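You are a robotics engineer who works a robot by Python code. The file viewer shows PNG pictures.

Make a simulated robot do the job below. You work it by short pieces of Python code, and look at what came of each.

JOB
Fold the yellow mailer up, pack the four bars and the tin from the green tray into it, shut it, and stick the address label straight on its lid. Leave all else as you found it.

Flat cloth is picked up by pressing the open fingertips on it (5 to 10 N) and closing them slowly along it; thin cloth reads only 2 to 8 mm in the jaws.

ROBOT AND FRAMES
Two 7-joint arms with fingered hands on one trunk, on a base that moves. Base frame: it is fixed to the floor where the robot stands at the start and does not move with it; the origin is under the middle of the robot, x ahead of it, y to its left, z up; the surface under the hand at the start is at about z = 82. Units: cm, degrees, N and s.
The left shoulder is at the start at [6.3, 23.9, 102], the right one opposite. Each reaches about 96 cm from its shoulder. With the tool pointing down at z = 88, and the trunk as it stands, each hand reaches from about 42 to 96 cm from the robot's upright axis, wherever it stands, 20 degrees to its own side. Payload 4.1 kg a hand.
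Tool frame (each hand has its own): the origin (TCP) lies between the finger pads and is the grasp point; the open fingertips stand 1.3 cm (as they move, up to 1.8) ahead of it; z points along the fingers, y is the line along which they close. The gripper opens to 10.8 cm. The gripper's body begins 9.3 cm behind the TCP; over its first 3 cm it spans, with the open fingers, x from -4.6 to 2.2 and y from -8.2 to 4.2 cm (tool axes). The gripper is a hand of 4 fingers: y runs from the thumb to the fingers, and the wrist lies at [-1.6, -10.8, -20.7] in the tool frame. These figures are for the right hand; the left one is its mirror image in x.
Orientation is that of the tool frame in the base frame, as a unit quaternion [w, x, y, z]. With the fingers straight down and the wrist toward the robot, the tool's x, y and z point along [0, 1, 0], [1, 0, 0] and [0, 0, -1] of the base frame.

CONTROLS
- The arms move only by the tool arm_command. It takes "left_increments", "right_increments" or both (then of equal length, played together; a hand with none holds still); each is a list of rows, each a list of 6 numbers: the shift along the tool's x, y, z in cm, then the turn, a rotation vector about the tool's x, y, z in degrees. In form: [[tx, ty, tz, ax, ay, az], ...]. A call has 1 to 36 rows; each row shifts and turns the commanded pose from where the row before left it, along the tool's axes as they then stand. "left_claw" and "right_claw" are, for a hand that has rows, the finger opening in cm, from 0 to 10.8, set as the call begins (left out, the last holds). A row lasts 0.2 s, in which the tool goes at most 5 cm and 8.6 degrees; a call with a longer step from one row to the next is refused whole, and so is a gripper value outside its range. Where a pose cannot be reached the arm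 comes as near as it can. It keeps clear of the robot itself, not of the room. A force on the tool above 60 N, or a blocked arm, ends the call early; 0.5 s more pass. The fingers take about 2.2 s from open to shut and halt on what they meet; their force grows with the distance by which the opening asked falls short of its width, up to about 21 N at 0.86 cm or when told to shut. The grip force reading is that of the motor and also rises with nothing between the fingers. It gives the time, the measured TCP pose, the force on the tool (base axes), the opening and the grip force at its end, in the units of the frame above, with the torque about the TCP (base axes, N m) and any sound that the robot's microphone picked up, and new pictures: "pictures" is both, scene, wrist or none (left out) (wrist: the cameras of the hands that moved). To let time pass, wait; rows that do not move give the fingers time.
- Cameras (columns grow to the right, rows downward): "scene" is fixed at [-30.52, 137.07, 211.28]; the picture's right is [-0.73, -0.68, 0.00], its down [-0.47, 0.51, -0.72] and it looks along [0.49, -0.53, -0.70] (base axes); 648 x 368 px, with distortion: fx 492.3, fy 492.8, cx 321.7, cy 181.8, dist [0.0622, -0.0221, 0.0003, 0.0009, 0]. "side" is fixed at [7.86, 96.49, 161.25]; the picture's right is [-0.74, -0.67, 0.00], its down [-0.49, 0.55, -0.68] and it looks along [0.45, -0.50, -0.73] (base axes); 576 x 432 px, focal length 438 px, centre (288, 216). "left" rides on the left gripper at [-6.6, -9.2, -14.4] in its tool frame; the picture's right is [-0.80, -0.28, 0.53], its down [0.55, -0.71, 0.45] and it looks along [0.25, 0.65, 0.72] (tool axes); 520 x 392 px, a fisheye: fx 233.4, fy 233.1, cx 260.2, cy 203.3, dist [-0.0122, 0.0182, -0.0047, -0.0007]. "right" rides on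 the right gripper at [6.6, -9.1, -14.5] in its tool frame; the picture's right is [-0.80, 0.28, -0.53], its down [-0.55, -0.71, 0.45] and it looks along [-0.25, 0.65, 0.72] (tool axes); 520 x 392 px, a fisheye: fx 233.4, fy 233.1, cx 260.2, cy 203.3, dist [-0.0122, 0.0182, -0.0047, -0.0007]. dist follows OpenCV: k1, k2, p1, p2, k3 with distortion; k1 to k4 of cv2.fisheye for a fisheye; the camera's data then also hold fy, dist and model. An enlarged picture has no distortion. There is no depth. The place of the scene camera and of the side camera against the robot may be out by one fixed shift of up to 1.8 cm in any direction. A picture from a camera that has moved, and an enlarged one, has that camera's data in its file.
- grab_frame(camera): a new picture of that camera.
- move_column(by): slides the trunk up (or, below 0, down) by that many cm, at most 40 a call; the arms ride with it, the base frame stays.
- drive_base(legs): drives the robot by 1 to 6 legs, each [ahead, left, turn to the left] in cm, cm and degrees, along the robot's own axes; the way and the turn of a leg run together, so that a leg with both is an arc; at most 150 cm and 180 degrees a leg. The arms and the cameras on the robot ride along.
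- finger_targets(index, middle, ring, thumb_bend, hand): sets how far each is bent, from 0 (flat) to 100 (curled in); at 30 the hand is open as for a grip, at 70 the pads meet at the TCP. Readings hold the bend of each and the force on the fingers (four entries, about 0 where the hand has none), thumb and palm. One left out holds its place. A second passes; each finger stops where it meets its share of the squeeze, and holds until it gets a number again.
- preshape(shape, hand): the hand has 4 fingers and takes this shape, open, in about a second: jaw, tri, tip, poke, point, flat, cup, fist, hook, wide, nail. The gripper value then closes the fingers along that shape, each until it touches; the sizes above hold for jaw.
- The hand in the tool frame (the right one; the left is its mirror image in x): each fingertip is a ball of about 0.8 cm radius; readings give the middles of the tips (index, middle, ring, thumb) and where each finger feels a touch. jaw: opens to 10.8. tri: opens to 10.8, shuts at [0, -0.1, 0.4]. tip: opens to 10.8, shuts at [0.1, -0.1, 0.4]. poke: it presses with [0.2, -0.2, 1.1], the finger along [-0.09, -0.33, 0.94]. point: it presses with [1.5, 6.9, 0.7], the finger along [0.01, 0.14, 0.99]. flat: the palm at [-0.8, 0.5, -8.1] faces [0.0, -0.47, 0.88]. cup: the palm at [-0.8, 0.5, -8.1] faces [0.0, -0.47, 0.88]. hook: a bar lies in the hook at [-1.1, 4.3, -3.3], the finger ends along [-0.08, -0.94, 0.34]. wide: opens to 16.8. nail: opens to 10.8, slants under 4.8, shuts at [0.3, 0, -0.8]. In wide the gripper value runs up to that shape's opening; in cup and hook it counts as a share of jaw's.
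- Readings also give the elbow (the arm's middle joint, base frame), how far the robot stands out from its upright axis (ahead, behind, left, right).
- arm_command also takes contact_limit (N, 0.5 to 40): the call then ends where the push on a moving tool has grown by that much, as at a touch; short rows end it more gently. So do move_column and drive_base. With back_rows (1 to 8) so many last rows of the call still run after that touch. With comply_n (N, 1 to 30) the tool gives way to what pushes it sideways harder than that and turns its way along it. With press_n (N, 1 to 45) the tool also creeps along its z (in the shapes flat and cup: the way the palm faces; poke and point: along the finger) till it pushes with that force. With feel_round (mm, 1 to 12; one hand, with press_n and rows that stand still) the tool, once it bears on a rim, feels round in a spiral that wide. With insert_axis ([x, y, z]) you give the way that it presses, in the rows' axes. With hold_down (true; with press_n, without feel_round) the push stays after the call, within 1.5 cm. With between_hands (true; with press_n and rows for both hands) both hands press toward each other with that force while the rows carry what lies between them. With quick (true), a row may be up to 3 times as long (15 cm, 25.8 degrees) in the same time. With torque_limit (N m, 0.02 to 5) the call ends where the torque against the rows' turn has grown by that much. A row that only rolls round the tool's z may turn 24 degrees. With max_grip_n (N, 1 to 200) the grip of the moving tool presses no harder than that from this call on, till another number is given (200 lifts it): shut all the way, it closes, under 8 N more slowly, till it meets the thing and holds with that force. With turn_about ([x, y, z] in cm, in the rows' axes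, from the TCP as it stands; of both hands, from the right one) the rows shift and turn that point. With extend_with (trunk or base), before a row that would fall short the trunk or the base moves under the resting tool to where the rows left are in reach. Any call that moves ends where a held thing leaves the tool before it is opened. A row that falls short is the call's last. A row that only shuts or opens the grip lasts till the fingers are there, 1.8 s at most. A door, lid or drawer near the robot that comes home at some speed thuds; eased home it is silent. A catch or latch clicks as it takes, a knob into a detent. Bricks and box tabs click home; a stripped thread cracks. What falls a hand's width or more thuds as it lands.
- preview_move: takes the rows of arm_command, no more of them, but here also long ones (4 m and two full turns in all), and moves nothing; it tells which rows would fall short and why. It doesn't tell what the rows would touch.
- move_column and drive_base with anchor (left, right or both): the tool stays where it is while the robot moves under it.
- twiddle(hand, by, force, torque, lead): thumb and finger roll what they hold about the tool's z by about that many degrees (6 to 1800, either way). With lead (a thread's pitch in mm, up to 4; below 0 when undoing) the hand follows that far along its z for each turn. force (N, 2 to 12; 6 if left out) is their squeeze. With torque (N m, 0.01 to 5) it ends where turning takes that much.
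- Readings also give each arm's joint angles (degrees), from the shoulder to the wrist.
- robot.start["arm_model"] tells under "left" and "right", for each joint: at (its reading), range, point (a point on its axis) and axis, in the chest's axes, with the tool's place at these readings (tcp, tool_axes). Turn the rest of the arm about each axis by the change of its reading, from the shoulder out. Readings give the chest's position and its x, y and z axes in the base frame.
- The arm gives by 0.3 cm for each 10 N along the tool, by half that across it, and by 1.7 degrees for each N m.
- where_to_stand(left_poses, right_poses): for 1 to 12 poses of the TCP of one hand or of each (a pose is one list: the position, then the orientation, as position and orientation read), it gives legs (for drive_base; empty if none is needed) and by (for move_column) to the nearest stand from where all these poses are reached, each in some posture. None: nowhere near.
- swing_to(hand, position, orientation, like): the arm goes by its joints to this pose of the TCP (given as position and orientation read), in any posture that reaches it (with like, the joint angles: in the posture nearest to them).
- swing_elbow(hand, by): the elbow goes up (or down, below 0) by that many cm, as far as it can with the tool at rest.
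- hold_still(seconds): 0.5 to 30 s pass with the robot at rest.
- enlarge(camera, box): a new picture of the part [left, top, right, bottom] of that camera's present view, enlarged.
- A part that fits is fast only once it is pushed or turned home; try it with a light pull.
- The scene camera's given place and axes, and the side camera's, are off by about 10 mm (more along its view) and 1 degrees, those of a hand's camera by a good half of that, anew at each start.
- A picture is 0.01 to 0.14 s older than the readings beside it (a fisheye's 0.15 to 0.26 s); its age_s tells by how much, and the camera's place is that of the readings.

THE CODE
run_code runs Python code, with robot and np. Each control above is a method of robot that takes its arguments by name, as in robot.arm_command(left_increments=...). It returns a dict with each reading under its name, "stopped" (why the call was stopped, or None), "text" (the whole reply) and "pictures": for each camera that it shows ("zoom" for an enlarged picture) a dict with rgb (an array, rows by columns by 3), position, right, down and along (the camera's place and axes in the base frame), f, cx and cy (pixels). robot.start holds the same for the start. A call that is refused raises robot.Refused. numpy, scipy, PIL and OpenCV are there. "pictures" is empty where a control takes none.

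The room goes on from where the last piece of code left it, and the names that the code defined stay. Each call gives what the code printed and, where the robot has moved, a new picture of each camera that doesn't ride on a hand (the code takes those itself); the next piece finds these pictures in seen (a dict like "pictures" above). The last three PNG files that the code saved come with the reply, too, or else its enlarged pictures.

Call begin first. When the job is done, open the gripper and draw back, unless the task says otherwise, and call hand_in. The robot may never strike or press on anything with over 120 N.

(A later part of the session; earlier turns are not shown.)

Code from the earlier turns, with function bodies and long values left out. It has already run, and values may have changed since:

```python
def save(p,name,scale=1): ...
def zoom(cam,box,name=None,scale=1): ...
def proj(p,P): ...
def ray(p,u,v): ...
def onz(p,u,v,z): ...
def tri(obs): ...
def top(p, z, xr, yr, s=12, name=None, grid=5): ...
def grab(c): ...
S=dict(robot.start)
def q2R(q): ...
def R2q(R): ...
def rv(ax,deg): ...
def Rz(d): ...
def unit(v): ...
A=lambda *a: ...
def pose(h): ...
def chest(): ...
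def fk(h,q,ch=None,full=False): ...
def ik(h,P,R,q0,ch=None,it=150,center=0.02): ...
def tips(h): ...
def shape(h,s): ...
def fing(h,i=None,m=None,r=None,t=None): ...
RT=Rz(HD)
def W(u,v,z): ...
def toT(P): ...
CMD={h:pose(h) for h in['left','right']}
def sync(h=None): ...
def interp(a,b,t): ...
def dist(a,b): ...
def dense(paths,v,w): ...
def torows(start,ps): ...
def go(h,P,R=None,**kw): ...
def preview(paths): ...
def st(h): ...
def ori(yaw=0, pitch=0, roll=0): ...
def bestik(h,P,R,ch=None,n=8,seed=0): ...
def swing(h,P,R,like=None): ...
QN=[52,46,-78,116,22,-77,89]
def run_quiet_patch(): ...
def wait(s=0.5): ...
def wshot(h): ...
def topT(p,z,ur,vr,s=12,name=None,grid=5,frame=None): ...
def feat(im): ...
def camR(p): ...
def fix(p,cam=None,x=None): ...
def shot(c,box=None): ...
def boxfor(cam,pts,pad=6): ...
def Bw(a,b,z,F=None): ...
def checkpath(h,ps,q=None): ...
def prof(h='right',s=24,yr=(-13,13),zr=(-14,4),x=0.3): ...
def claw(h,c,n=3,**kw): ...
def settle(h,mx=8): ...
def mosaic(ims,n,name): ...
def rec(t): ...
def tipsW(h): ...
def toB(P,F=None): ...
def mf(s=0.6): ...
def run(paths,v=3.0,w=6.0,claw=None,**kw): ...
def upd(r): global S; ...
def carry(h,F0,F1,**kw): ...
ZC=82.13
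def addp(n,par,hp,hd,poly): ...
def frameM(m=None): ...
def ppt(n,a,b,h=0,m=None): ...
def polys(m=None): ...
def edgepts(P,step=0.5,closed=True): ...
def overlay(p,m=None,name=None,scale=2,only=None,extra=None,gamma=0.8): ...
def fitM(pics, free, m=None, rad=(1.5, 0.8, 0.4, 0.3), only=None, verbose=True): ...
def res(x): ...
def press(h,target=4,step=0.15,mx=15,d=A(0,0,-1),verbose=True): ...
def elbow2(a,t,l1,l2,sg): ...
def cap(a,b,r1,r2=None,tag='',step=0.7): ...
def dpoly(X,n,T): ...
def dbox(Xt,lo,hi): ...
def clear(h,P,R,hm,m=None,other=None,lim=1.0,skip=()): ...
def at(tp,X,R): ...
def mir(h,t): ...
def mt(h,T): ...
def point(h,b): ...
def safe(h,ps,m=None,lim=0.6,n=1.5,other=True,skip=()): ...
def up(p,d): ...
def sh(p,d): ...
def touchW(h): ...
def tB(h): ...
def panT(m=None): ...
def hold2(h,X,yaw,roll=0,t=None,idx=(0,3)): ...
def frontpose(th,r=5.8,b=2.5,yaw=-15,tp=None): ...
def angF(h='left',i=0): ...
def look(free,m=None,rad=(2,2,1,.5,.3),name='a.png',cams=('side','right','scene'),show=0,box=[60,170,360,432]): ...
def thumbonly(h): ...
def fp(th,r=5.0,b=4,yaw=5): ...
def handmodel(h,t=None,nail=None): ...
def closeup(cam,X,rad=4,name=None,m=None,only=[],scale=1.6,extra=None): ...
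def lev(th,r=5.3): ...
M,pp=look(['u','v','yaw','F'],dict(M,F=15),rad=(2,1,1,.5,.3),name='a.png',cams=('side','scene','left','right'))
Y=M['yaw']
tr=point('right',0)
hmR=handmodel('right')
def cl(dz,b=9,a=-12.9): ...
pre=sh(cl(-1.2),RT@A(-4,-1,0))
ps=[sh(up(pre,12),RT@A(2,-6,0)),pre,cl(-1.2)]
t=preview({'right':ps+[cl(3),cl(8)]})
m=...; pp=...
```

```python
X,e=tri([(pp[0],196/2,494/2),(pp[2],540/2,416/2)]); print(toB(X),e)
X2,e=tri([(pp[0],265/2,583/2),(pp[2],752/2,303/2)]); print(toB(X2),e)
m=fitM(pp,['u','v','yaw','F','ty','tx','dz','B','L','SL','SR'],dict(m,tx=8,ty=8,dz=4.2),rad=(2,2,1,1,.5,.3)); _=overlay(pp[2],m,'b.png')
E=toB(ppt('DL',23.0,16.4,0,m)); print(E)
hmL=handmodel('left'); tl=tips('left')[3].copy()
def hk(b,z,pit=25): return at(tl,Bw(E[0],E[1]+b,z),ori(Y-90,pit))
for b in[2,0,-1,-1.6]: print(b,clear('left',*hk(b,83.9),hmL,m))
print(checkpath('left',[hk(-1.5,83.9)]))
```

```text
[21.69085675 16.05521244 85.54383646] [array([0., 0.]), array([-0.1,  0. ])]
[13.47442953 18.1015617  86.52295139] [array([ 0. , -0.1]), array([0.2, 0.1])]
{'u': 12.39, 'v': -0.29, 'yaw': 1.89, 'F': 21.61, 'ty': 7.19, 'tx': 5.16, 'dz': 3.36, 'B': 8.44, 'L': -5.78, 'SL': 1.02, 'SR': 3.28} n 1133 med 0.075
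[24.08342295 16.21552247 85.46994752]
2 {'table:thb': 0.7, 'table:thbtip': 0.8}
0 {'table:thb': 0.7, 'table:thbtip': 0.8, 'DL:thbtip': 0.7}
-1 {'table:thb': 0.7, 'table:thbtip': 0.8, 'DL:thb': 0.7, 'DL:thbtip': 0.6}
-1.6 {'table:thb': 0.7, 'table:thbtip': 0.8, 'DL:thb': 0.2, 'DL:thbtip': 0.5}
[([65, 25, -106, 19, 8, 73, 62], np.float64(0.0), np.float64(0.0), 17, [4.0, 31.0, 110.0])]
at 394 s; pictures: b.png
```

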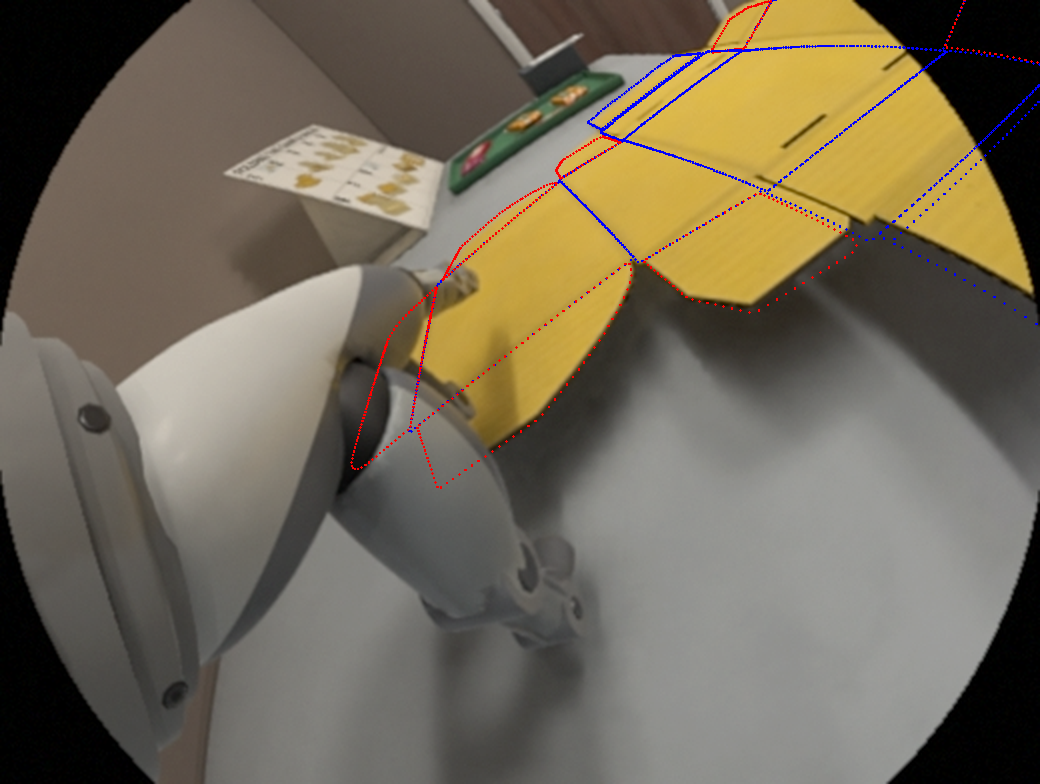

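```python
E=A(24.0,16.1,0)
run({'left':[hk(2.5,83.5,18)]},v=1); run({'left':[hk(-1.3,83.5,18)]},v=0.6); st('left')
for dz in [5,3,1,-1.5]:
    run({'right':[cl(dz,a=-12.9+0.06*dz)]},v=0.6); print(dz,S['right_finger forces'][0],S['left_finger forces'],tB('left'))
run({'right':[sh(cl(-1.5),RT@A(-5,-1,0))]},v=1.5)
m,pp=look(['u','v','yaw','F','ty','tx','dz','B','L'],dict(M,u=12,ty=-2,tx=3,dz=0.8,F=12,B=2),rad=(2,2,1,.5,.3),name='a.png',cams=('side','scene','left'))
_=overlay(pp[2],m,'b.png')
```

```text
left uvz [35.05 12.02 83.64] err [ 0.02 -0.07  0.04] F [0.3 0.5 0. ] ff [0.1, 0.0, 0.0, 0.0, 0.0, 0.1] q [69, 30, -111, 32, 6, 63, 65]
5 0.1 [0.0, 0.0, 0.1, 0.0, 0.0, 0.1] []
3 0.0 [0.0, 0.0, 0.0, 0.0, 0.0, 0.0] []
1 0.1 [0.1, 0.0, 0.1, 0.1, 0.0, 0.0] []
-1.5 0.0 [0.0, 0.1, 0.1, 0.0, 0.0, 0.0] []
{'u': 13.83, 'v': -0.91, 'yaw': 1.59, 'F': 18.41, 'ty': -0.11, 'tx': -0.06, 'dz': 0.34, 'B': 0.21, 'L': -0.73} n 1022 med 0.043
at 404 s; pictures: scene, side, a.png, b.png
```

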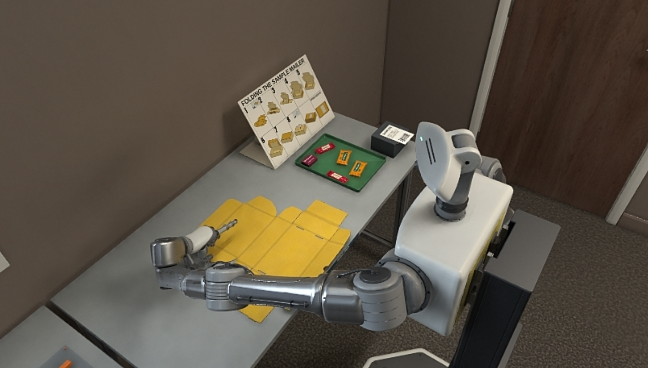

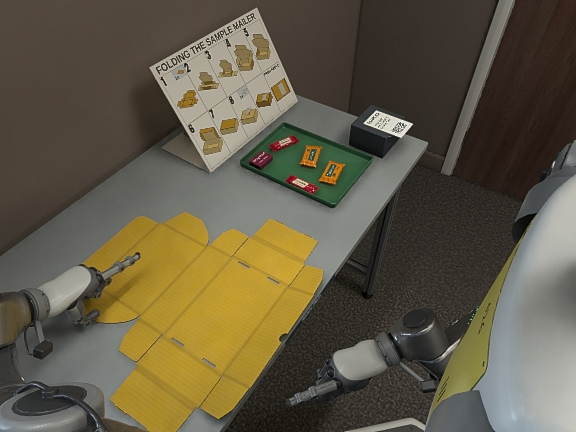

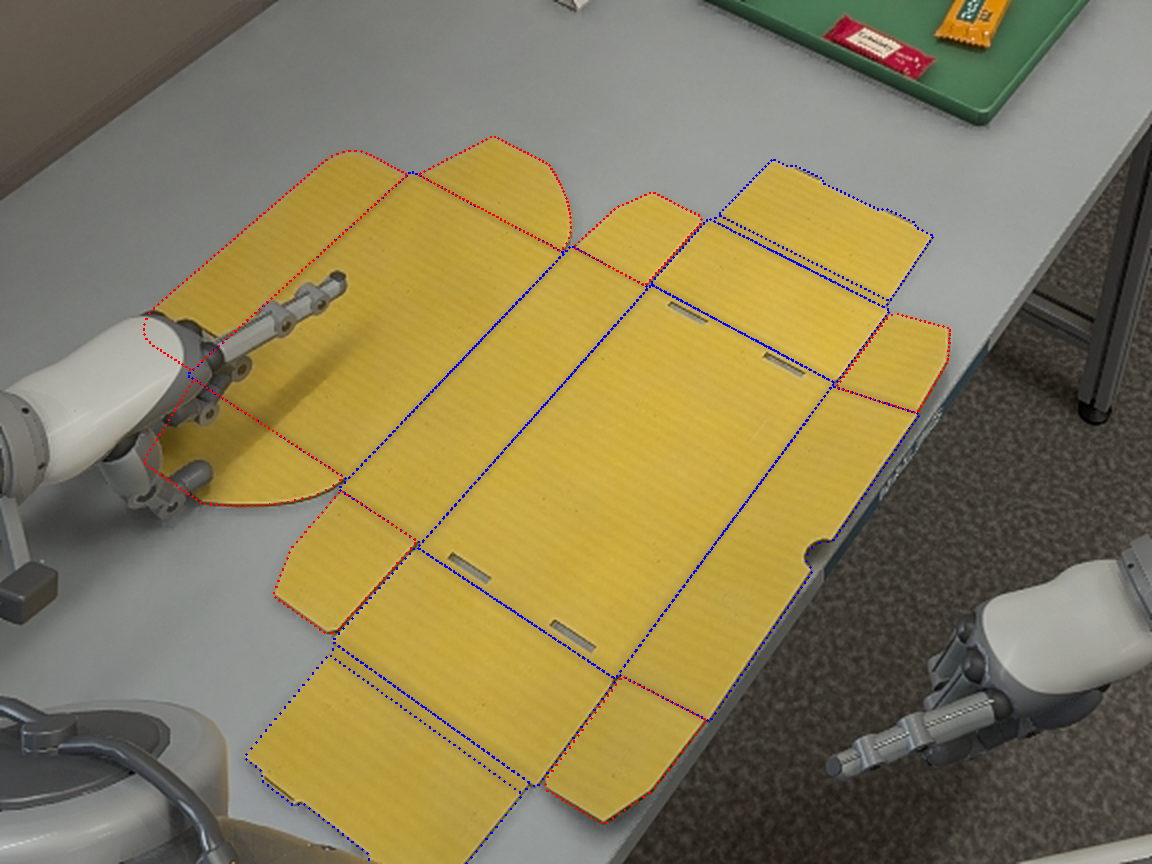

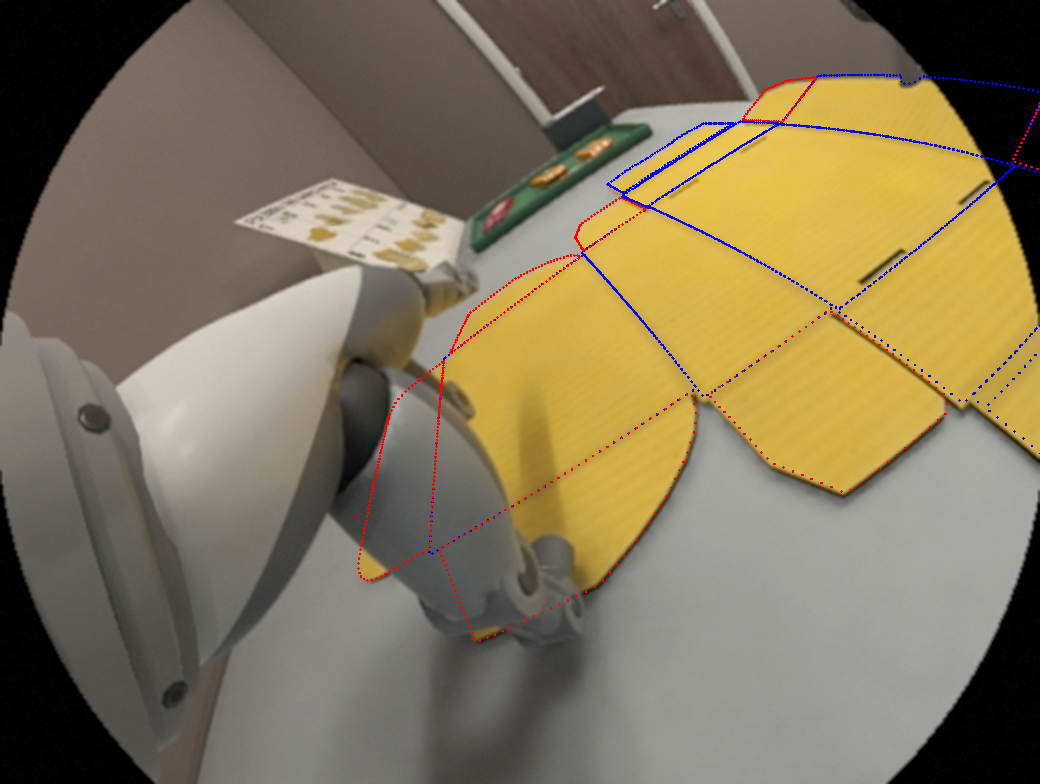

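```python
go('left',CMD['left'][0]+RT@A(-3,8,12))
go('right',W(-5,-15,97),ori(50,5))
upd(robot.drive_base(legs=[[-10,0,0]])); sync()
M,pp=look(['u','v','yaw','F'],dict(M,u=13.8,v=-0.9,yaw=1.6,F=18),rad=(1,1,.5,.3),name=None,cams=('side','scene','left','right')); BF=frameM(); Y=M['yaw']
fing('left',i=100,m=100,r=100); settle('left'); settle('left'); print(tips('left'),S['left_bend'],S['left_finger forces'])
shape('right','tip'); claw('right',10.8); settle('right'); print(tips('right'))
tl=tips('left')[3].copy(); hmL=handmodel('left'); hmR=handmodel('right')
holdR=hold2('right',Bw(1.8,-8,83.1),Y+90,0)
def fp(th,r=5.3,b=3.5,yaw=5):
    return at(tl,ppt('F',-7.35-r,b,-0.88,dict(M,F=th)),ori(Y+yaw,np.interp(th,[10,60,100,150],[20,20,10,-15])))
ths=[15,25,45,70,90,110,130,150,170]
for th,c in zip(ths,checkpath('left',[fp(t) for t in ths],QN)): print(th,c,clear('left',*fp(th),hmL,dict(M,F=max(th,M['F'])),(holdR,hmR)))
st('left');st('right')
```

```text
>> ['right hand out of reach, approached as far as the arm can: row 7 (row 7: joint 3, 4 at its end (1 is at the shoulder); short by 1.1 cm and 1.0 degrees)']
  off right 9.6 8.9 [0.0, -0.6, 0.2]
{'u': 14.06, 'v': -1.03, 'yaw': 1.57, 'F': 15.93} n 1366 med 0.08
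[[-0.56 -0.61 -6.31]
 [ 1.18 -0.64 -6.28]
 [ 2.74 -0.96 -6.78]
 [ 0.07 -2.84 -0.99]] [100.0, 100.0, 100.0, 46.0] [0.0, 0.0, 0.0, 0.0, 0.1, 0.0]
[[ 0.12  5.8   0.4 ]
 [-0.92 -0.34 -5.1 ]
 [-2.74 -0.59 -6.01]
 [-0.7  -6.04  0.2 ]]
15 ([36, 25, -80, 113, -18, -96, 94], np.float64(0.0), np.float64(0.0), 19, [-18.0, 35.0, 95.0]) {'table:thb': 0.5, 'table:thbtip': -0.2, 'F:thb': 0.3, 'F:thbtip': 0.1}
25 ([28, 21, -70, 112, -24, -94, 83], np.float64(0.0), np.float64(0.0), 21, [-22.0, 33.0, 92.0]) {'table:thb': 1.0, 'table:thbtip': 0.7, 'F:thb': 0.5, 'F:thbtip': 0.0}
45 ([23, 16, -62, 112, -27, -91, 73], np.float64(0.0), np.float64(0.0), 24, [-25.0, 31.0, 90.0]) {'F:thbtip': 0.0}
70 ([22, 11, -54, 111, -26, -91, 64], np.float64(0.0), np.float64(0.0), 24, [-26.0, 28.0, 89.0]) {'F:thbtip': -0.0}
90 ([23, 8, -48, 109, -21, -92, 58], np.float64(0.0), np.float64(0.0), 23, [-25.0, 26.0, 89.0]) {'F:thbtip': -0.0}
110 ([27, 6, -43, 105, -12, -95, 55], np.float64(0.0), np.float64(0.0), 20, [-23.0, 24.0, 90.0]) {'F:thbtip': 0.0}
130 ([33, 7, -41, 100, 1, -99, 56], np.float64(0.0), np.float64(0.0), 16, [-19.0, 25.0, 92.0]) {'F:thbtip': -0.0}
150 ([39, 11, -43, 93, 17, -100, 60], np.float64(0.0), np.float64(0.0), 15, [-15.0, 26.0, 96.0]) {'F:thbtip': -0.0}
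170 ([43, 16, -50, 92, 24, -94, 67], np.float64(0.0), np.float64(0.0), 21, [-13.0, 29.0, 98.0]) {'base:thbtip': 0.9, 'F:thbtip': 0.0}
left uvz [22.01 20.   95.6 ] err [-0.04  0.01  0.05] F [ 0.3 -0.   0.4] ff [0.0, 0.0, 0.0, 0.0, 0.0, 0.0] q [80, 53, -111, 60, 1, 59, 69]
right uvz [-16.41 -10.02  88.88] err [-0.03 -0.01  0.04] F [ 0.3 -0.  -0.1] ff [0.0, 0.0, 0.0, 0.0, 0.0, 0.0] q [80, 55, -147, 145, -44, -62, 116]
at 420 s; pictures: scene, side, 518_zoom.png, 519_zoom.png
```

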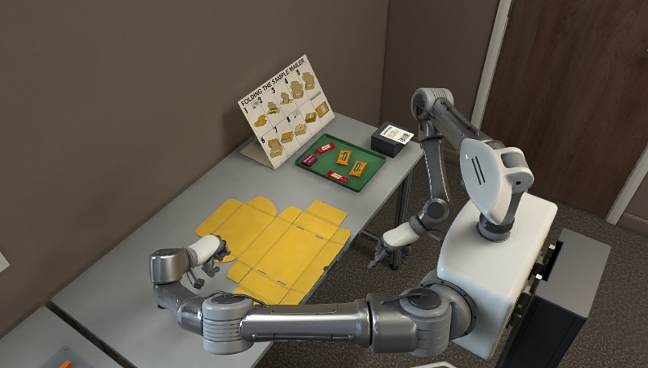

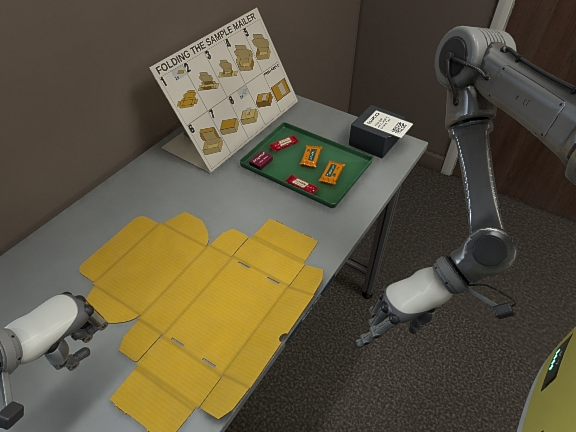

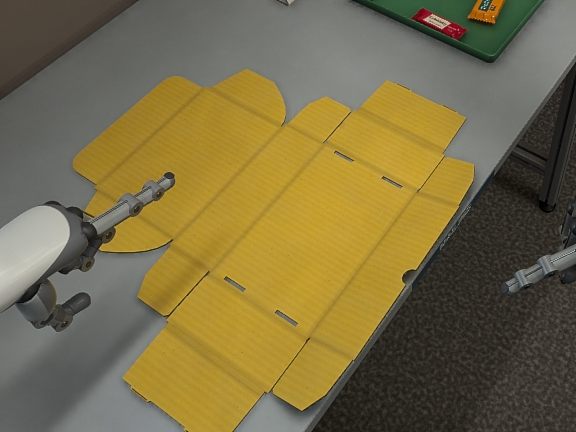

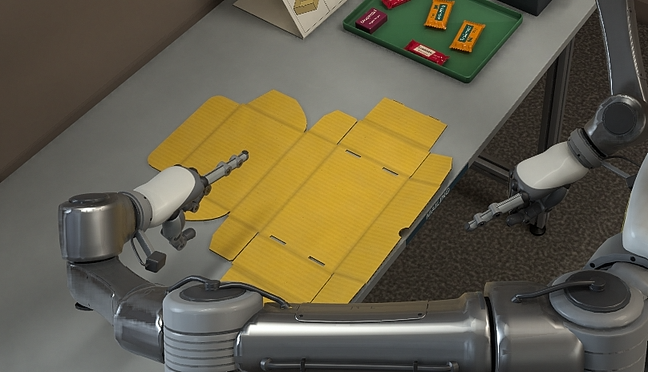

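```python
def travel(paths,m=None,v=3.5,w=7,lim=0.3,force=False,**kw):
    for h,ps in paths.items():
        s=safe(h,ps,m,lim=lim)
        if s:
            print('NOT CLEAR',h,s)
            if not force: raise RuntimeError('not clear')
    t=preview(paths)
    if not t.startswith('every'): print(t); raise RuntimeError('reach')
    r=run(paths,v=v,w=w,**kw)
    if r['stopped'] and 'contact_limit' not in kw: raise RuntimeError(r['stopped'])
    return r
def swingq(h,p,seed=QN):
    q,e,a,mg=ik(h,p[0],p[1],seed); print('swing',h,np.round(q),round(e,2),round(mg))
    r=swing(h,p[0],p[1],q); st(h); return r
travel({'right':[(W(5,-18,100),ori(55,0))]}); st('right')
swingq('right',(W(12,-15,100),ori(80,0)),[58,30,-61,83,95,-64,-38])
travel({'left':[(W(15,24,102),CMD['left'][1])]})
swingq('left',(W(3,20,100),ori(-10,5)));
```

```text
right uvz [  4.91 -18.05 100.08] err [-0.09 -0.05  0.08] F [ 0.2 -0.1 -0.4] ff [0.0, 0.1, 0.0, 0.1, 0.0, 0.1] q [115, 68, -145, 122, -6, -1, 104]
swing right [ 59.  58. -52. 110.  95. -63. -22.] 0.0 34
right uvz [ 12.12 -15.02  99.88] err [0. 0. 0.] F [-1.1 -0.4 -0.3] ff [0.0, 0.0, 0.1, 0.0, 0.0, 0.0] q [59, 58, -51, 110, 95, -64, -22]
swing left [ 54.  73. -69. 143.  30. -74.  83.] 1.64 1
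left uvz [  3.01  19.94 100.04] err [0. 0. 0.] F [-0.2 -0.3 -0.6] ff [0.0, 0.0, 0.0, 0.0, 0.1, 0.0] q [30, 50, -35, 144, 30, -96, 58]
at 431 s; pictures: scene, side
```

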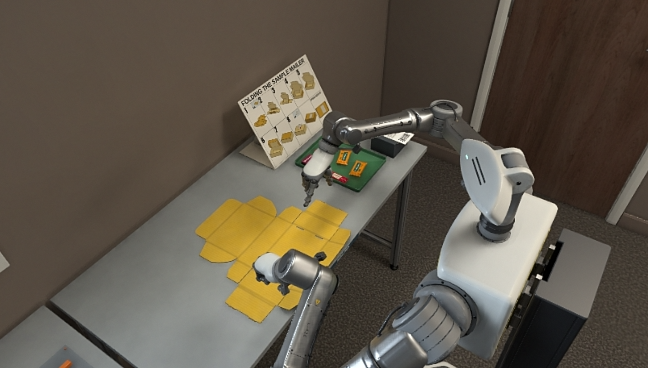

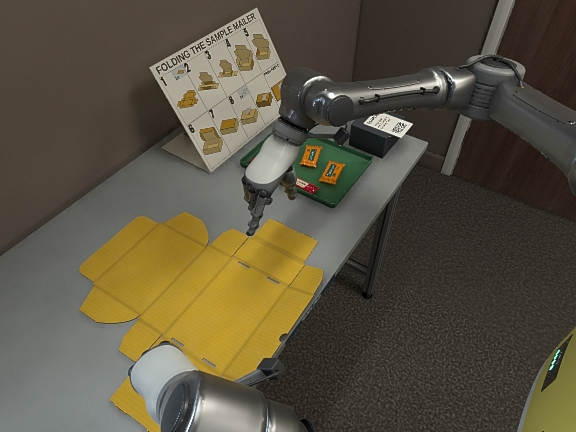

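```python
def fp(th,r=None,b=3.5,yaw=5):
    r=np.interp(th,[16,45],[6.2,5.1]) if r is None else r
    return at(tl,ppt('F',-7.35-r,b,-0.88,dict(M,F=th)),ori(Y+yaw,np.interp(th,[10,60,100,150],[15,20,10,-15])))
p0=fp(16.5); print(toT(p0[0]+p0[1]@tl)); pre=sh(p0,RT@A(-3,0,0))
travel({'right':[up(holdR,6),up(holdR,0.8)]}); run({'right':[holdR]},v=0.5); press('right',15,0.2)
travel({'left':[(W(2,12,92),ori(0,10)),up(pre,4),pre]}); run({'left':[p0]},v=0.6)
def angF(h='left',i=3):
    x=toB(tipsW(h)[i],frameM()); da=-(x[0]+7.35); dz=x[2]-ZC; r=np.hypot(da,dz)
    return round(float(np.degrees(np.arctan2(dz,da)+np.arcsin(0.88/r))),1),round(float(r),1)
for th in [25,35,45,60,75,90,100]:
    run({'left':[fp(th)]},v=0.8,w=3); f=mf()
    print(th,angF(),S['left_finger forces'],f['left'],tB('left')[3:],S['right_finger forces'][0],S['right_finger forces'][4])
    if np.linalg.norm(f['left'])>10 or (th>30 and S['left_finger forces'][4]<0.3): break
m,pp=look(['u','v','yaw','F'],dict(M,F=angF()[0]),rad=(1,1,.5,.3),show=1)
```

```text
[ 0.43435627  2.09781174 83.01334574]
  off right 0.78 0.5 [-0.6, -0.4, 13.6]
  off right 0.95 0.9 [-2.2, -1.7, 16.5]
press right [15.79 -8.85 82.2 ] [5.1, 0.0, 0.0, 0.0, 11.6, 0.1] [-2.2, -1.7, 16.5]
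25 (22.5, 6.0) [0.0, 0.0, 0.0, 0.0, 0.8, 0.1] [-0.65 -0.17 -0.76] [[-13.01, 3.54, 84.22]] 5.3 11.3
35 (31.4, 5.8) [0.0, 0.0, 0.1, 0.0, 1.6, 0.1] [-2.02 -0.59 -0.74] [[-12.27, 3.51, 84.99]] 5.0 11.3
45 (39.3, 5.3) [0.0, 0.0, 0.0, 0.1, 2.5, 0.0] [-2.3   0.42 -1.25] [[-11.4, 3.63, 85.22]] 3.5 12.7
60 (53.2, 5.3) [0.0, 0.1, 0.0, 0.1, 3.4, 0.0] [-2.43  0.74 -2.73] [[-10.55, 3.51, 86.14]] 3.6 12.9
75 (68.6, 5.1) [0.1, 0.0, 0.0, 0.1, 4.1, 0.0] [-3.96  2.44 -2.28] [[-9.34, 3.66, 86.72]] 3.5 12.7
90 (81.8, 5.0) [0.0, 0.0, 0.0, 0.0, 4.2, 0.0] [-4.39  2.72 -0.88] [[-8.14, 3.62, 86.99]] 3.0 12.7
100 (95.4, 5.1) [0.0, 0.1, 0.0, 0.0, 4.3, 0.1] [-4.42  2.52  0.16] [[-6.98, 3.73, 87.16]] 2.9 12.7
{'u': 14.45, 'v': -0.85, 'yaw': 0.19, 'F': 89.01} n 1046 med 0.076
at 452 s; pictures: scene, side, a.png
```

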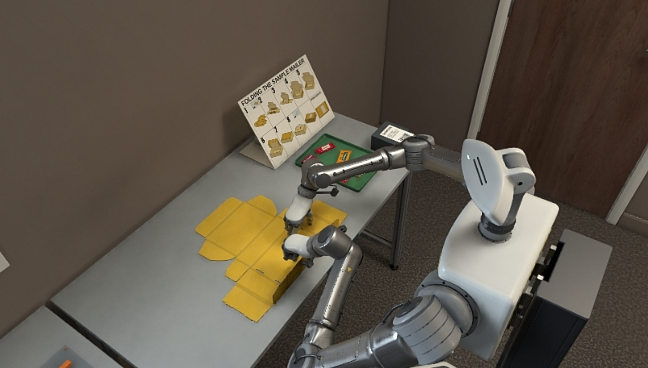

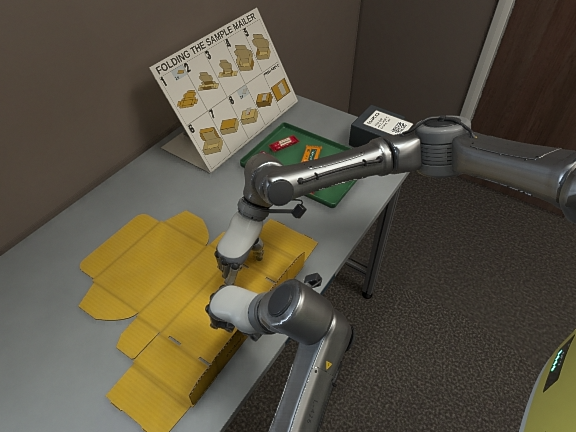

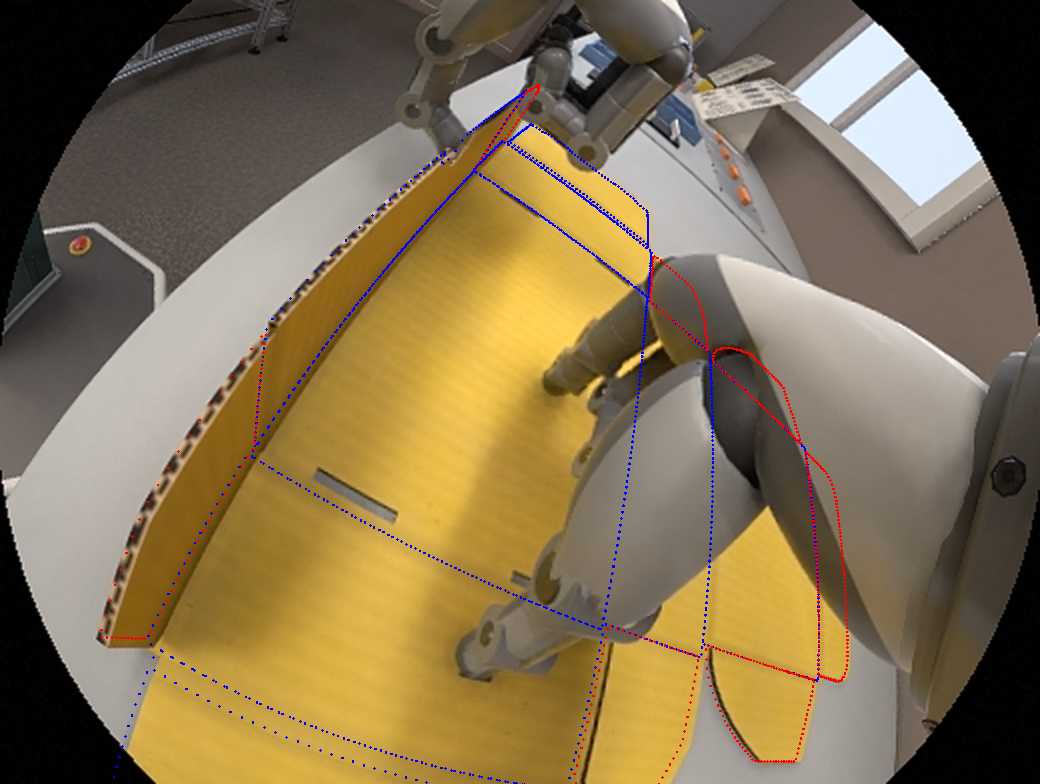

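```python
M.update(u=m['u'],v=m['v'],yaw=m['yaw']); BF=frameM(); Y=M['yaw']
for th in [105,120,135,147]:
    run({'left':[fp(th)]},v=0.8,w=3); f=mf()
    print(th,angF(),S['left_finger forces'][4],f['left'],tB('left')[3:],S['right_finger forces'][0],S['right_finger forces'][4])
    if np.linalg.norm(f['left'])>10 or S['left_finger forces'][4]<0.3: break
m,pp=look(['u','v','yaw','F'],dict(M,F=angF()[0]),rad=(1,1,.5,.3),show=1)
for th in [135,122,110,100,90,80,68]:
    run({'left':[fp(th)]},v=0.8,w=3); f=mf()
    print(th,angF(),S['left_finger forces'][4],f['left'],tB('left')[3:])
    if S['left_finger forces'][4]<0.15: break
m,pp=look(['u','v','yaw','F'],dict(m,F=angF()[0]+5),rad=(1,1,.5,.3),show=1,name='b.png')
```

```text
105 (100.5, 4.9) 4.2 [-4.23 -0.87  0.27] [[-6.68, 3.61, 87.06]] 2.7 12.9
120 (114.0, 4.8) 4.5 [-4.2  -0.03  1.62] [[-5.56, 3.56, 86.53]] 2.6 12.9
135 (130.5, 4.9) 6.0 [-4.76  0.8   3.94] [[-4.62, 3.96, 85.49]] 2.6 12.7
147 (139.6, 4.9) 9.1 [-6.04  0.51  7.11] [[-4.04, 4.06, 85.18]] 2.6 12.6
{'u': 14.85, 'v': -0.8, 'yaw': -1.15, 'F': 140.51} n 1094 med 0.081
135 (132.4, 5.0) 3.9 [-3.06  0.71  2.92] [[-4.46, 3.97, 85.55]]
122 (117.7, 4.9) 1.3 [-1.61 -0.1   0.34] [[-5.04, 3.69, 86.48]]
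110 (107.4, 4.9) 0.6 [-0.6  -0.02  0.22] [[-6.03, 3.63, 86.86]]
100 (96.8, 5.0) 0.0 [ 0.22 -0.18 -0.04] []
{'u': 14.83, 'v': -0.78, 'yaw': -1.18, 'F': 97.09} n 1062 med 0.074
at 464 s; pictures: scene, side, a.png, b.png
```

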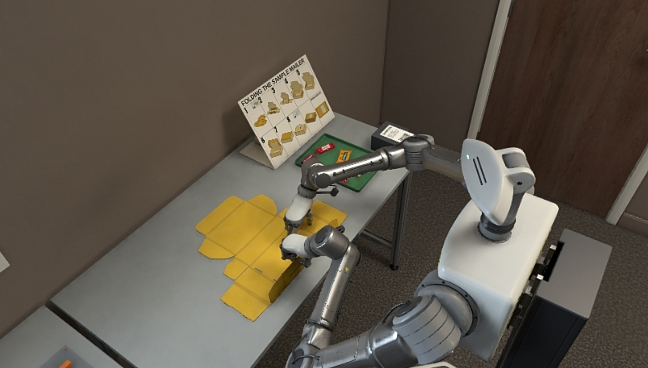

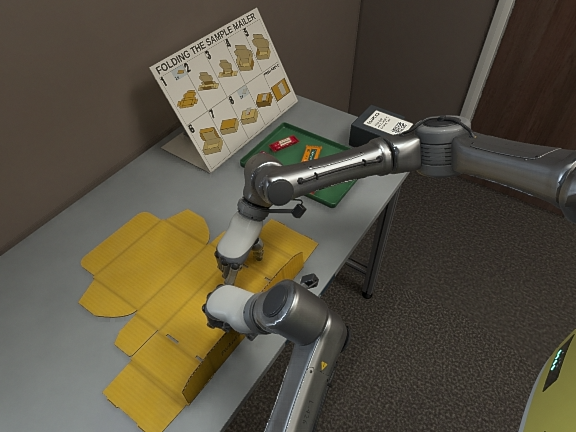

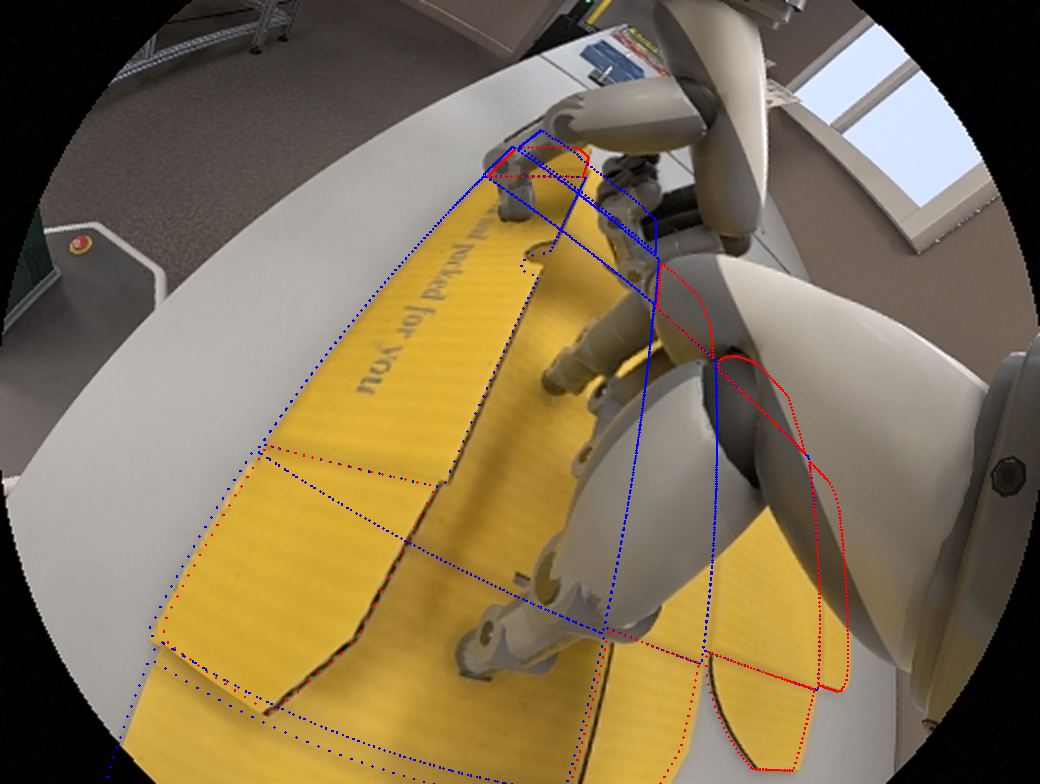

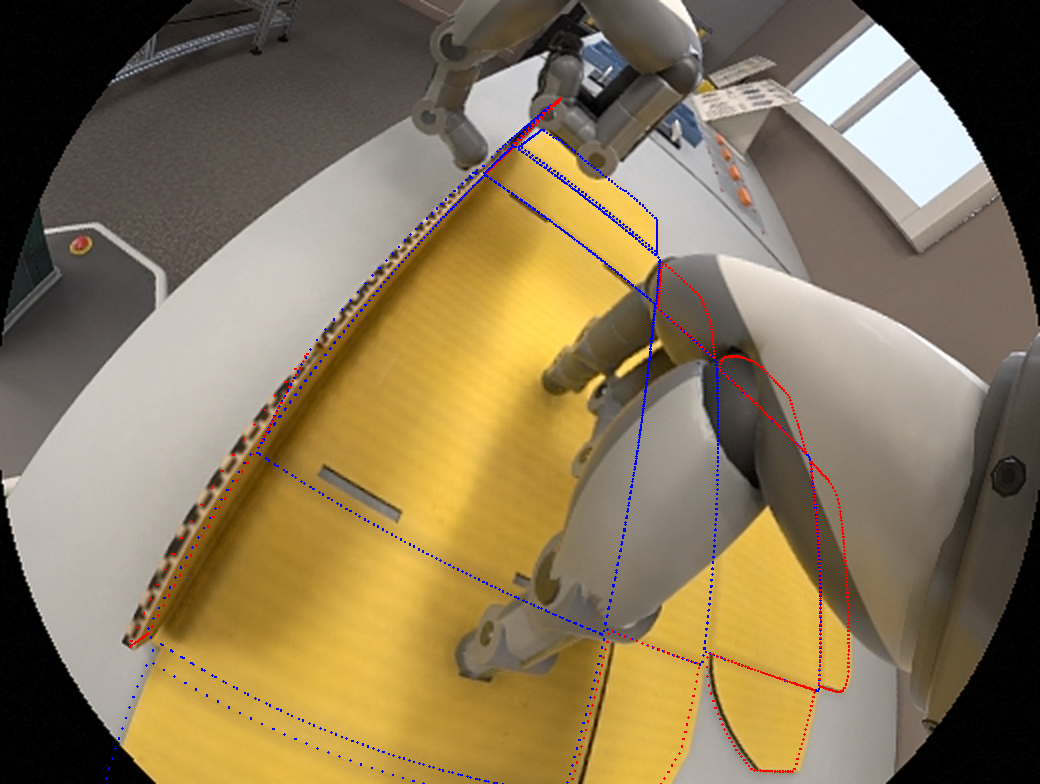

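```python
M=m
go('left',CMD['left'][0]+RT@A(-2,0,0)); travel({'left':[(CMD['left'][0]+A(0,0,7),CMD['left'][1]),(W(12,26,95),ori(-50,5))]},lim=0.0)
go('right',CMD['right'][0]+A(0,0,11))
wait(20)
M,pp=look(['u','v','yaw','F'],M,rad=(1,1,.5,.3),name='a.png',cams=('side','scene','left','right')); BF=frameM(); Y=M['yaw']
shape('right','jaw'); claw('right',5); settle('right'); print(tips('right'))
fing('left',i=0); settle('left'); print(tips('left'))
upd(robot.drive_base(legs=[[9,0,0]])); sync()
gR=(ppt('F',-7.35-5.0,7,0),ori(Y,90-M['F']))
print(checkpath('right',[up(gR,8),gR]),safe('right',[up(gR,8),gR]),preview({'right':[up(gR,8),gR,up(gR,7)]}))
```

```text
{'u': 14.73, 'v': -0.83, 'yaw': -1.13, 'F': 96.46} n 1906 med 0.098
[[ 0.75  3.25  0.39]
 [-1.05  3.29  0.37]
 [-2.64  3.31 -0.02]
 [-0.28 -3.26  0.31]]
[[-1.12  8.79 -1.67]
 [ 1.18 -0.64 -6.28]
 [ 2.74 -0.96 -6.78]
 [ 0.12 -2.98 -0.93]]
[([69, 24, -79, 126, 42, -105, 111], np.float64(0.0), np.float64(0.0), 10, [5.0, -29.0, 113.0]), ([69, 23, -91, 121, 36, -95, 115], np.float64(0.0), np.float64(0.0), 20, [5.0, -29.0, 112.0])] {} every row is in reach
right fingertips at the last pose, as now bent (base frame): [[43.5, 78.5, 93.4], [43.9, 76.7, 93.4], [44.1, 75.0, 93.8], [37.3, 76.6, 94.2]]
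at 502 s; pictures: scene, side, a.png
```

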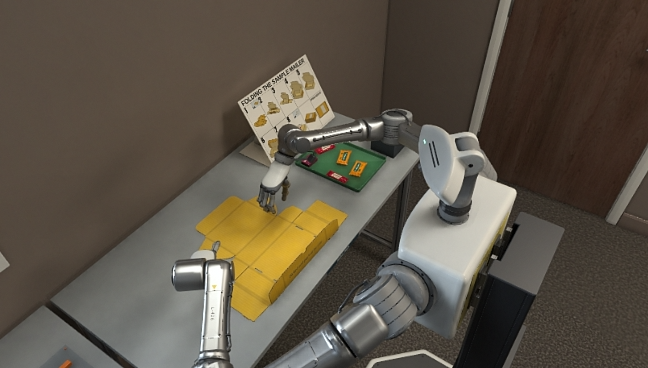

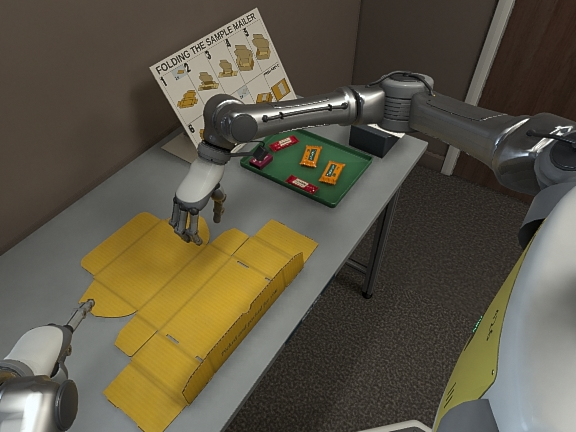

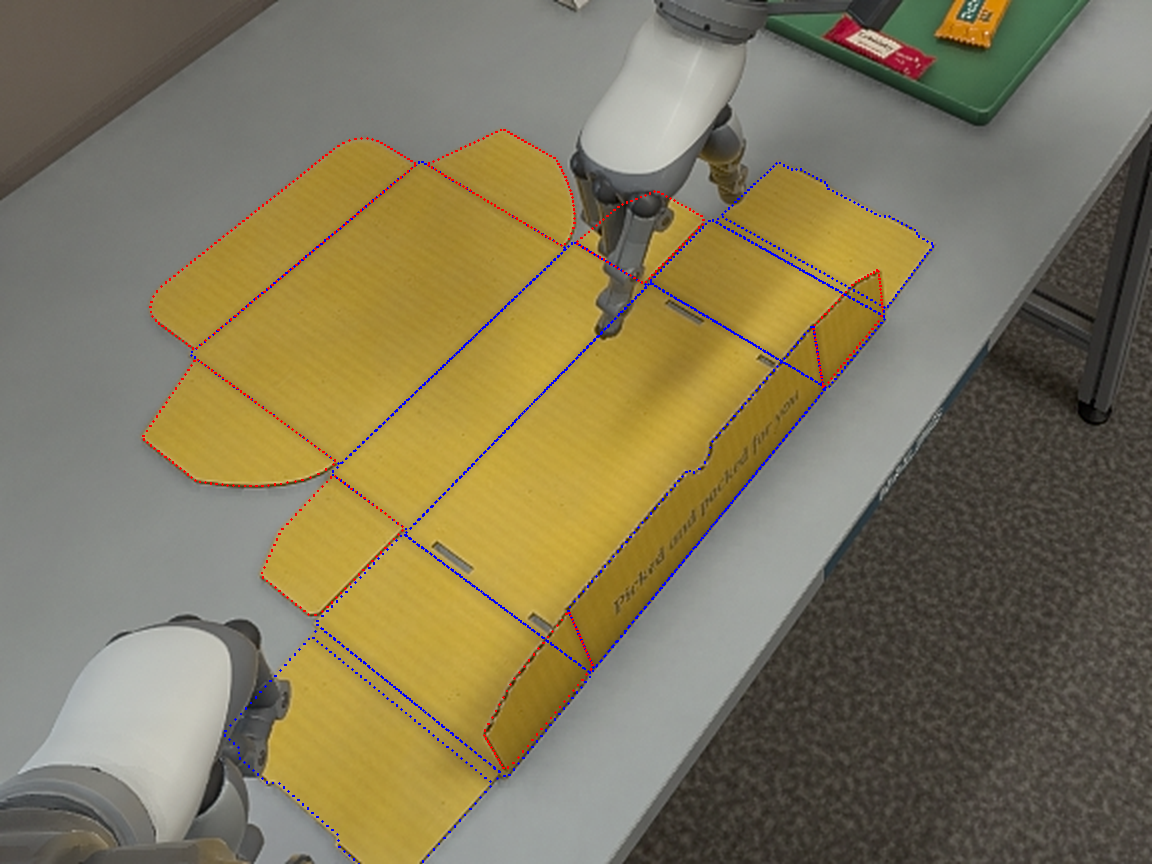

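```python
fing('left',i=100); settle('left'); settle('left'); print(tips('left')); tl=tips('left')[3].copy()
travel({'right':[up(gR,8)]}); run({'right':[gR]},v=1.2)
r=claw('right',0,max_grip_n=15); settle('right'); print(S['right_opening'],S['right_gripper_force'],S['right_finger forces'],tB('right'))
def rot_about(p,X,ax,deg):
    Rr=rv(ax,deg); return (X+Rr@(p[0]-X),Rr@p[1])
X0=Bw(34.3,-9.4,82.05); ax=unit(Bw(34.3,-9.4,0)-Bw(26,-16.4,0)); g0=CMD['right']
print(toT(rot_about(g0,X0,ax,10)[0]),toT(g0[0]))
run({'right':[rot_about(g0,X0,ax,d) for d in(3,6,10)]},v=0.6,w=1.5); st('right')
m,pp=look(['u','v','yaw','F','ty','tx','dz','B','L'],dict(M,u=M['u']+0.4,ty=6.5,tx=7,dz=4.5,F=94,B=3),rad=(3,2,2,1,.5,.3),name='a.png',cams=('side','scene','left','right'))
print(toB(ppt('DL',23.3,16.4,0,m))); _=overlay(pp[2],m,'b.png')
```

```text
[[-0.59 -0.59 -6.32]
 [ 1.18 -0.64 -6.28]
 [ 2.74 -0.96 -6.78]
 [ 0.11 -2.96 -0.92]]
0.0 14.8 [7.7, 2.8, 2.8, 0.0, 13.4, 0.0] [[-7.11, 7.96, 86.62], [-7.08, 6.2, 86.62], [-6.95, 4.47, 86.94], [-7.33, 7.25, 86.89]]
[ 8.88855765  5.18057875 93.71290432] [ 7.97373791  6.30987424 86.99887267]
right uvz [ 8.95  5.15 93.94] err [ 0.07 -0.03  0.23] F [-0.3 -0.9  0.3] ff [7.5, 2.2, 2.6, 0.0, 12.1, 0.0] q [62, 29, -72, 126, 43, -97, 105]
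{'u': 14.57, 'v': -1.38, 'yaw': -2.28, 'F': 88.77, 'ty': 6.7, 'tx': 6.73, 'dz': 5.33, 'B': -1.37, 'L': 1.79} n 1661 med 0.07
[23.52386483 15.27235476 86.55696177]
at 522 s; pictures: scene, side, a.png, b.png
```

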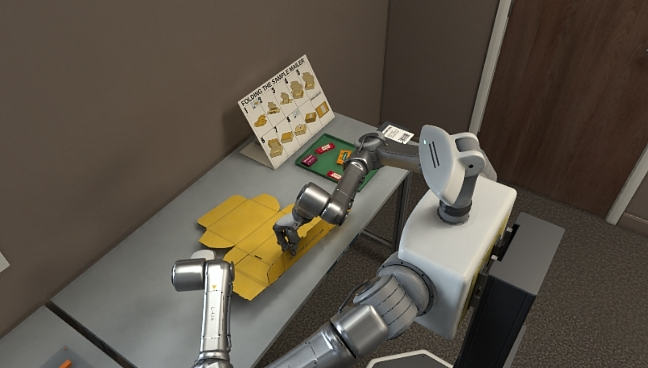

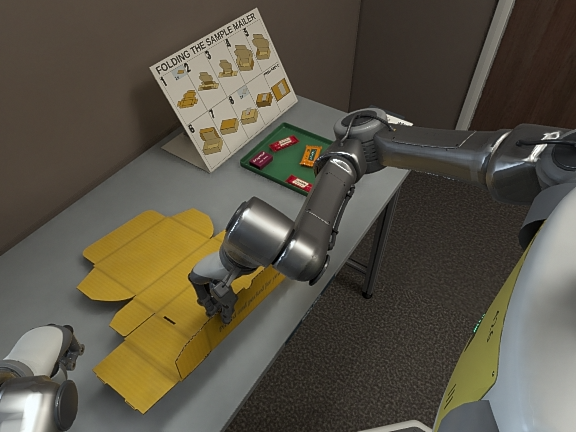

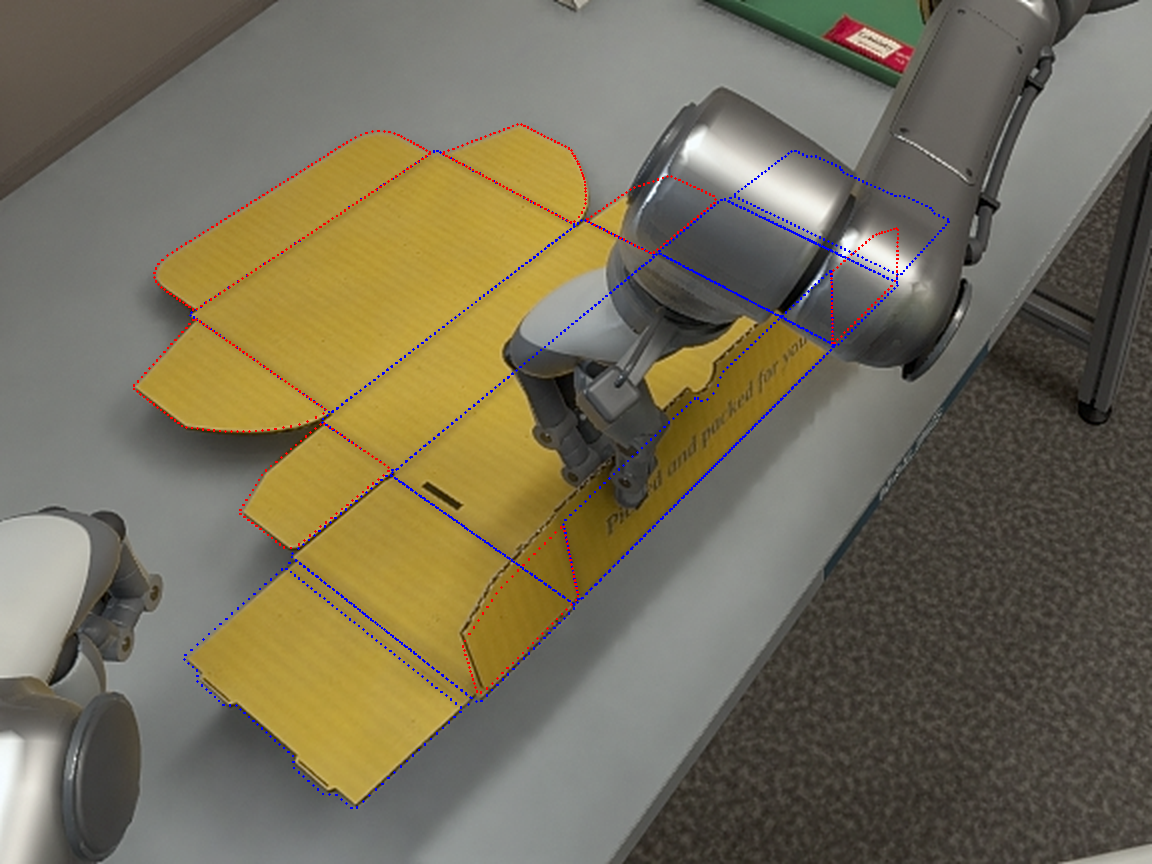

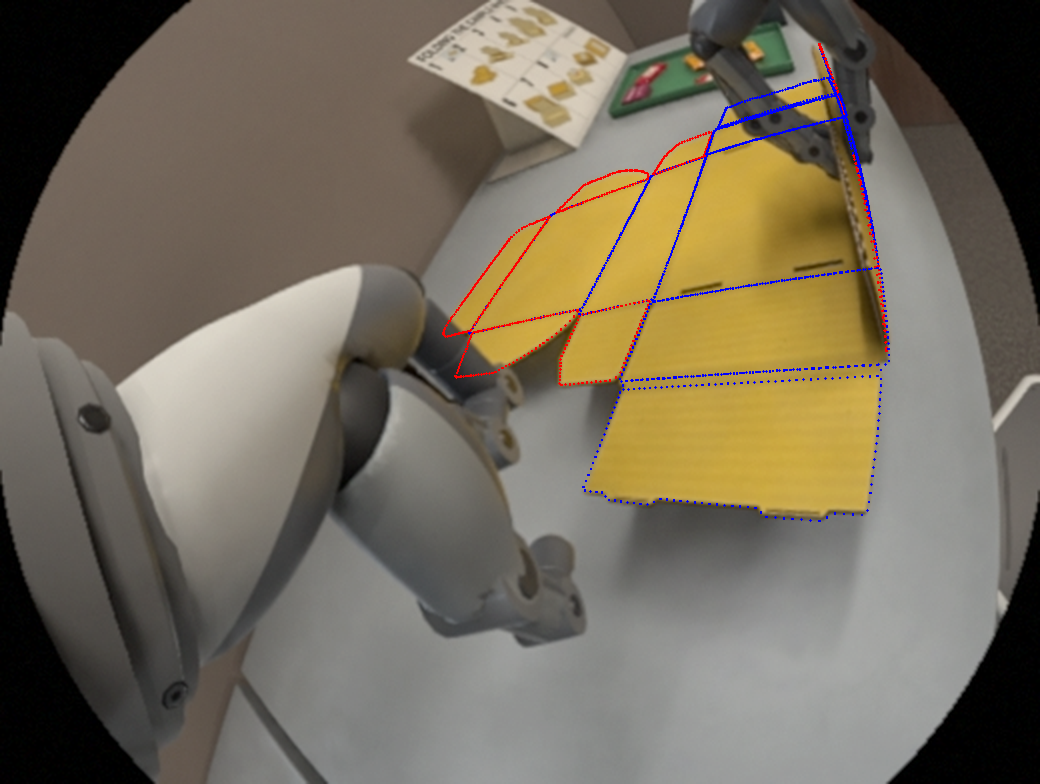

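```python
hmL=handmodel('left')
Eh=ppt('DL',19.3,15.7,0,m); print(toB(Eh)); dh=BF[1]@A(0.47,-0.88,0)
E0=Bw(19.3,15.7,0); E0=0.5*(E0+Eh*A(1,1,0))
def hk(s,z,pit=20): return at(tl,E0+dh*s+A(0,0,z),ori(Y-62,pit))
ps=[sh(hk(-4,92),RT@A(0,4,0)),hk(-3.5,84.6),hk(1.3,84.6)]
print(checkpath('left',ps)); print(safe('left',ps,m,lim=0.8))
travel({'left':ps[:2]},m); travel({'left':ps[2:]},m,v=0.8,lim=0.1)
for d in (7,4,2,0.3):
    run({'right':[rot_about(g0,X0,ax,d)]},v=0.6,w=1.5); print(d,S['left_finger forces'],tB('left'))
_=overlay(shot('left'),M,'b.png',only=[]); m,pp=look([],M)
```

```text
[19.52522469 14.66063156 86.91287149]
[([46, 44, -35, 83, 94, -52, -40], np.float64(0.0), np.float64(0.0), 61, [-5.0, 46.0, 107.0]), ([44, 36, -37, 76, 89, -48, -44], np.float64(0.0), np.float64(0.0), 59, [-5.0, 41.0, 103.0]), ([47, 30, -37, 70, 86, -48, -44], np.float64(0.0), np.float64(0.0), 53, [-2.0, 37.0, 103.0])]
{'DL:mid': 0.3, 'DL:idx': 0.6, 'DL:midtip': 0.4, 'DL:idxtip': 0.7}
7 [0.0, 0.1, 0.1, 0.1, 0.3, 0.1] [None, None, None, [19.94, 14.57, 85.42]]
4 [0.0, 0.0, 0.0, 0.1, 0.6, 0.1] [None, None, None, [19.87, 14.61, 85.35]]
2 [0.0, 0.1, 0.1, 0.0, 0.6, 0.0] [None, None, None, [19.79, 14.57, 85.49]]
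0.3 [0.0, 0.0, 0.1, 0.0, 0.6, 0.0] [None, None, None, [19.86, 14.63, 85.49]]
at 531 s; pictures: scene, side, b.png, a.png
```

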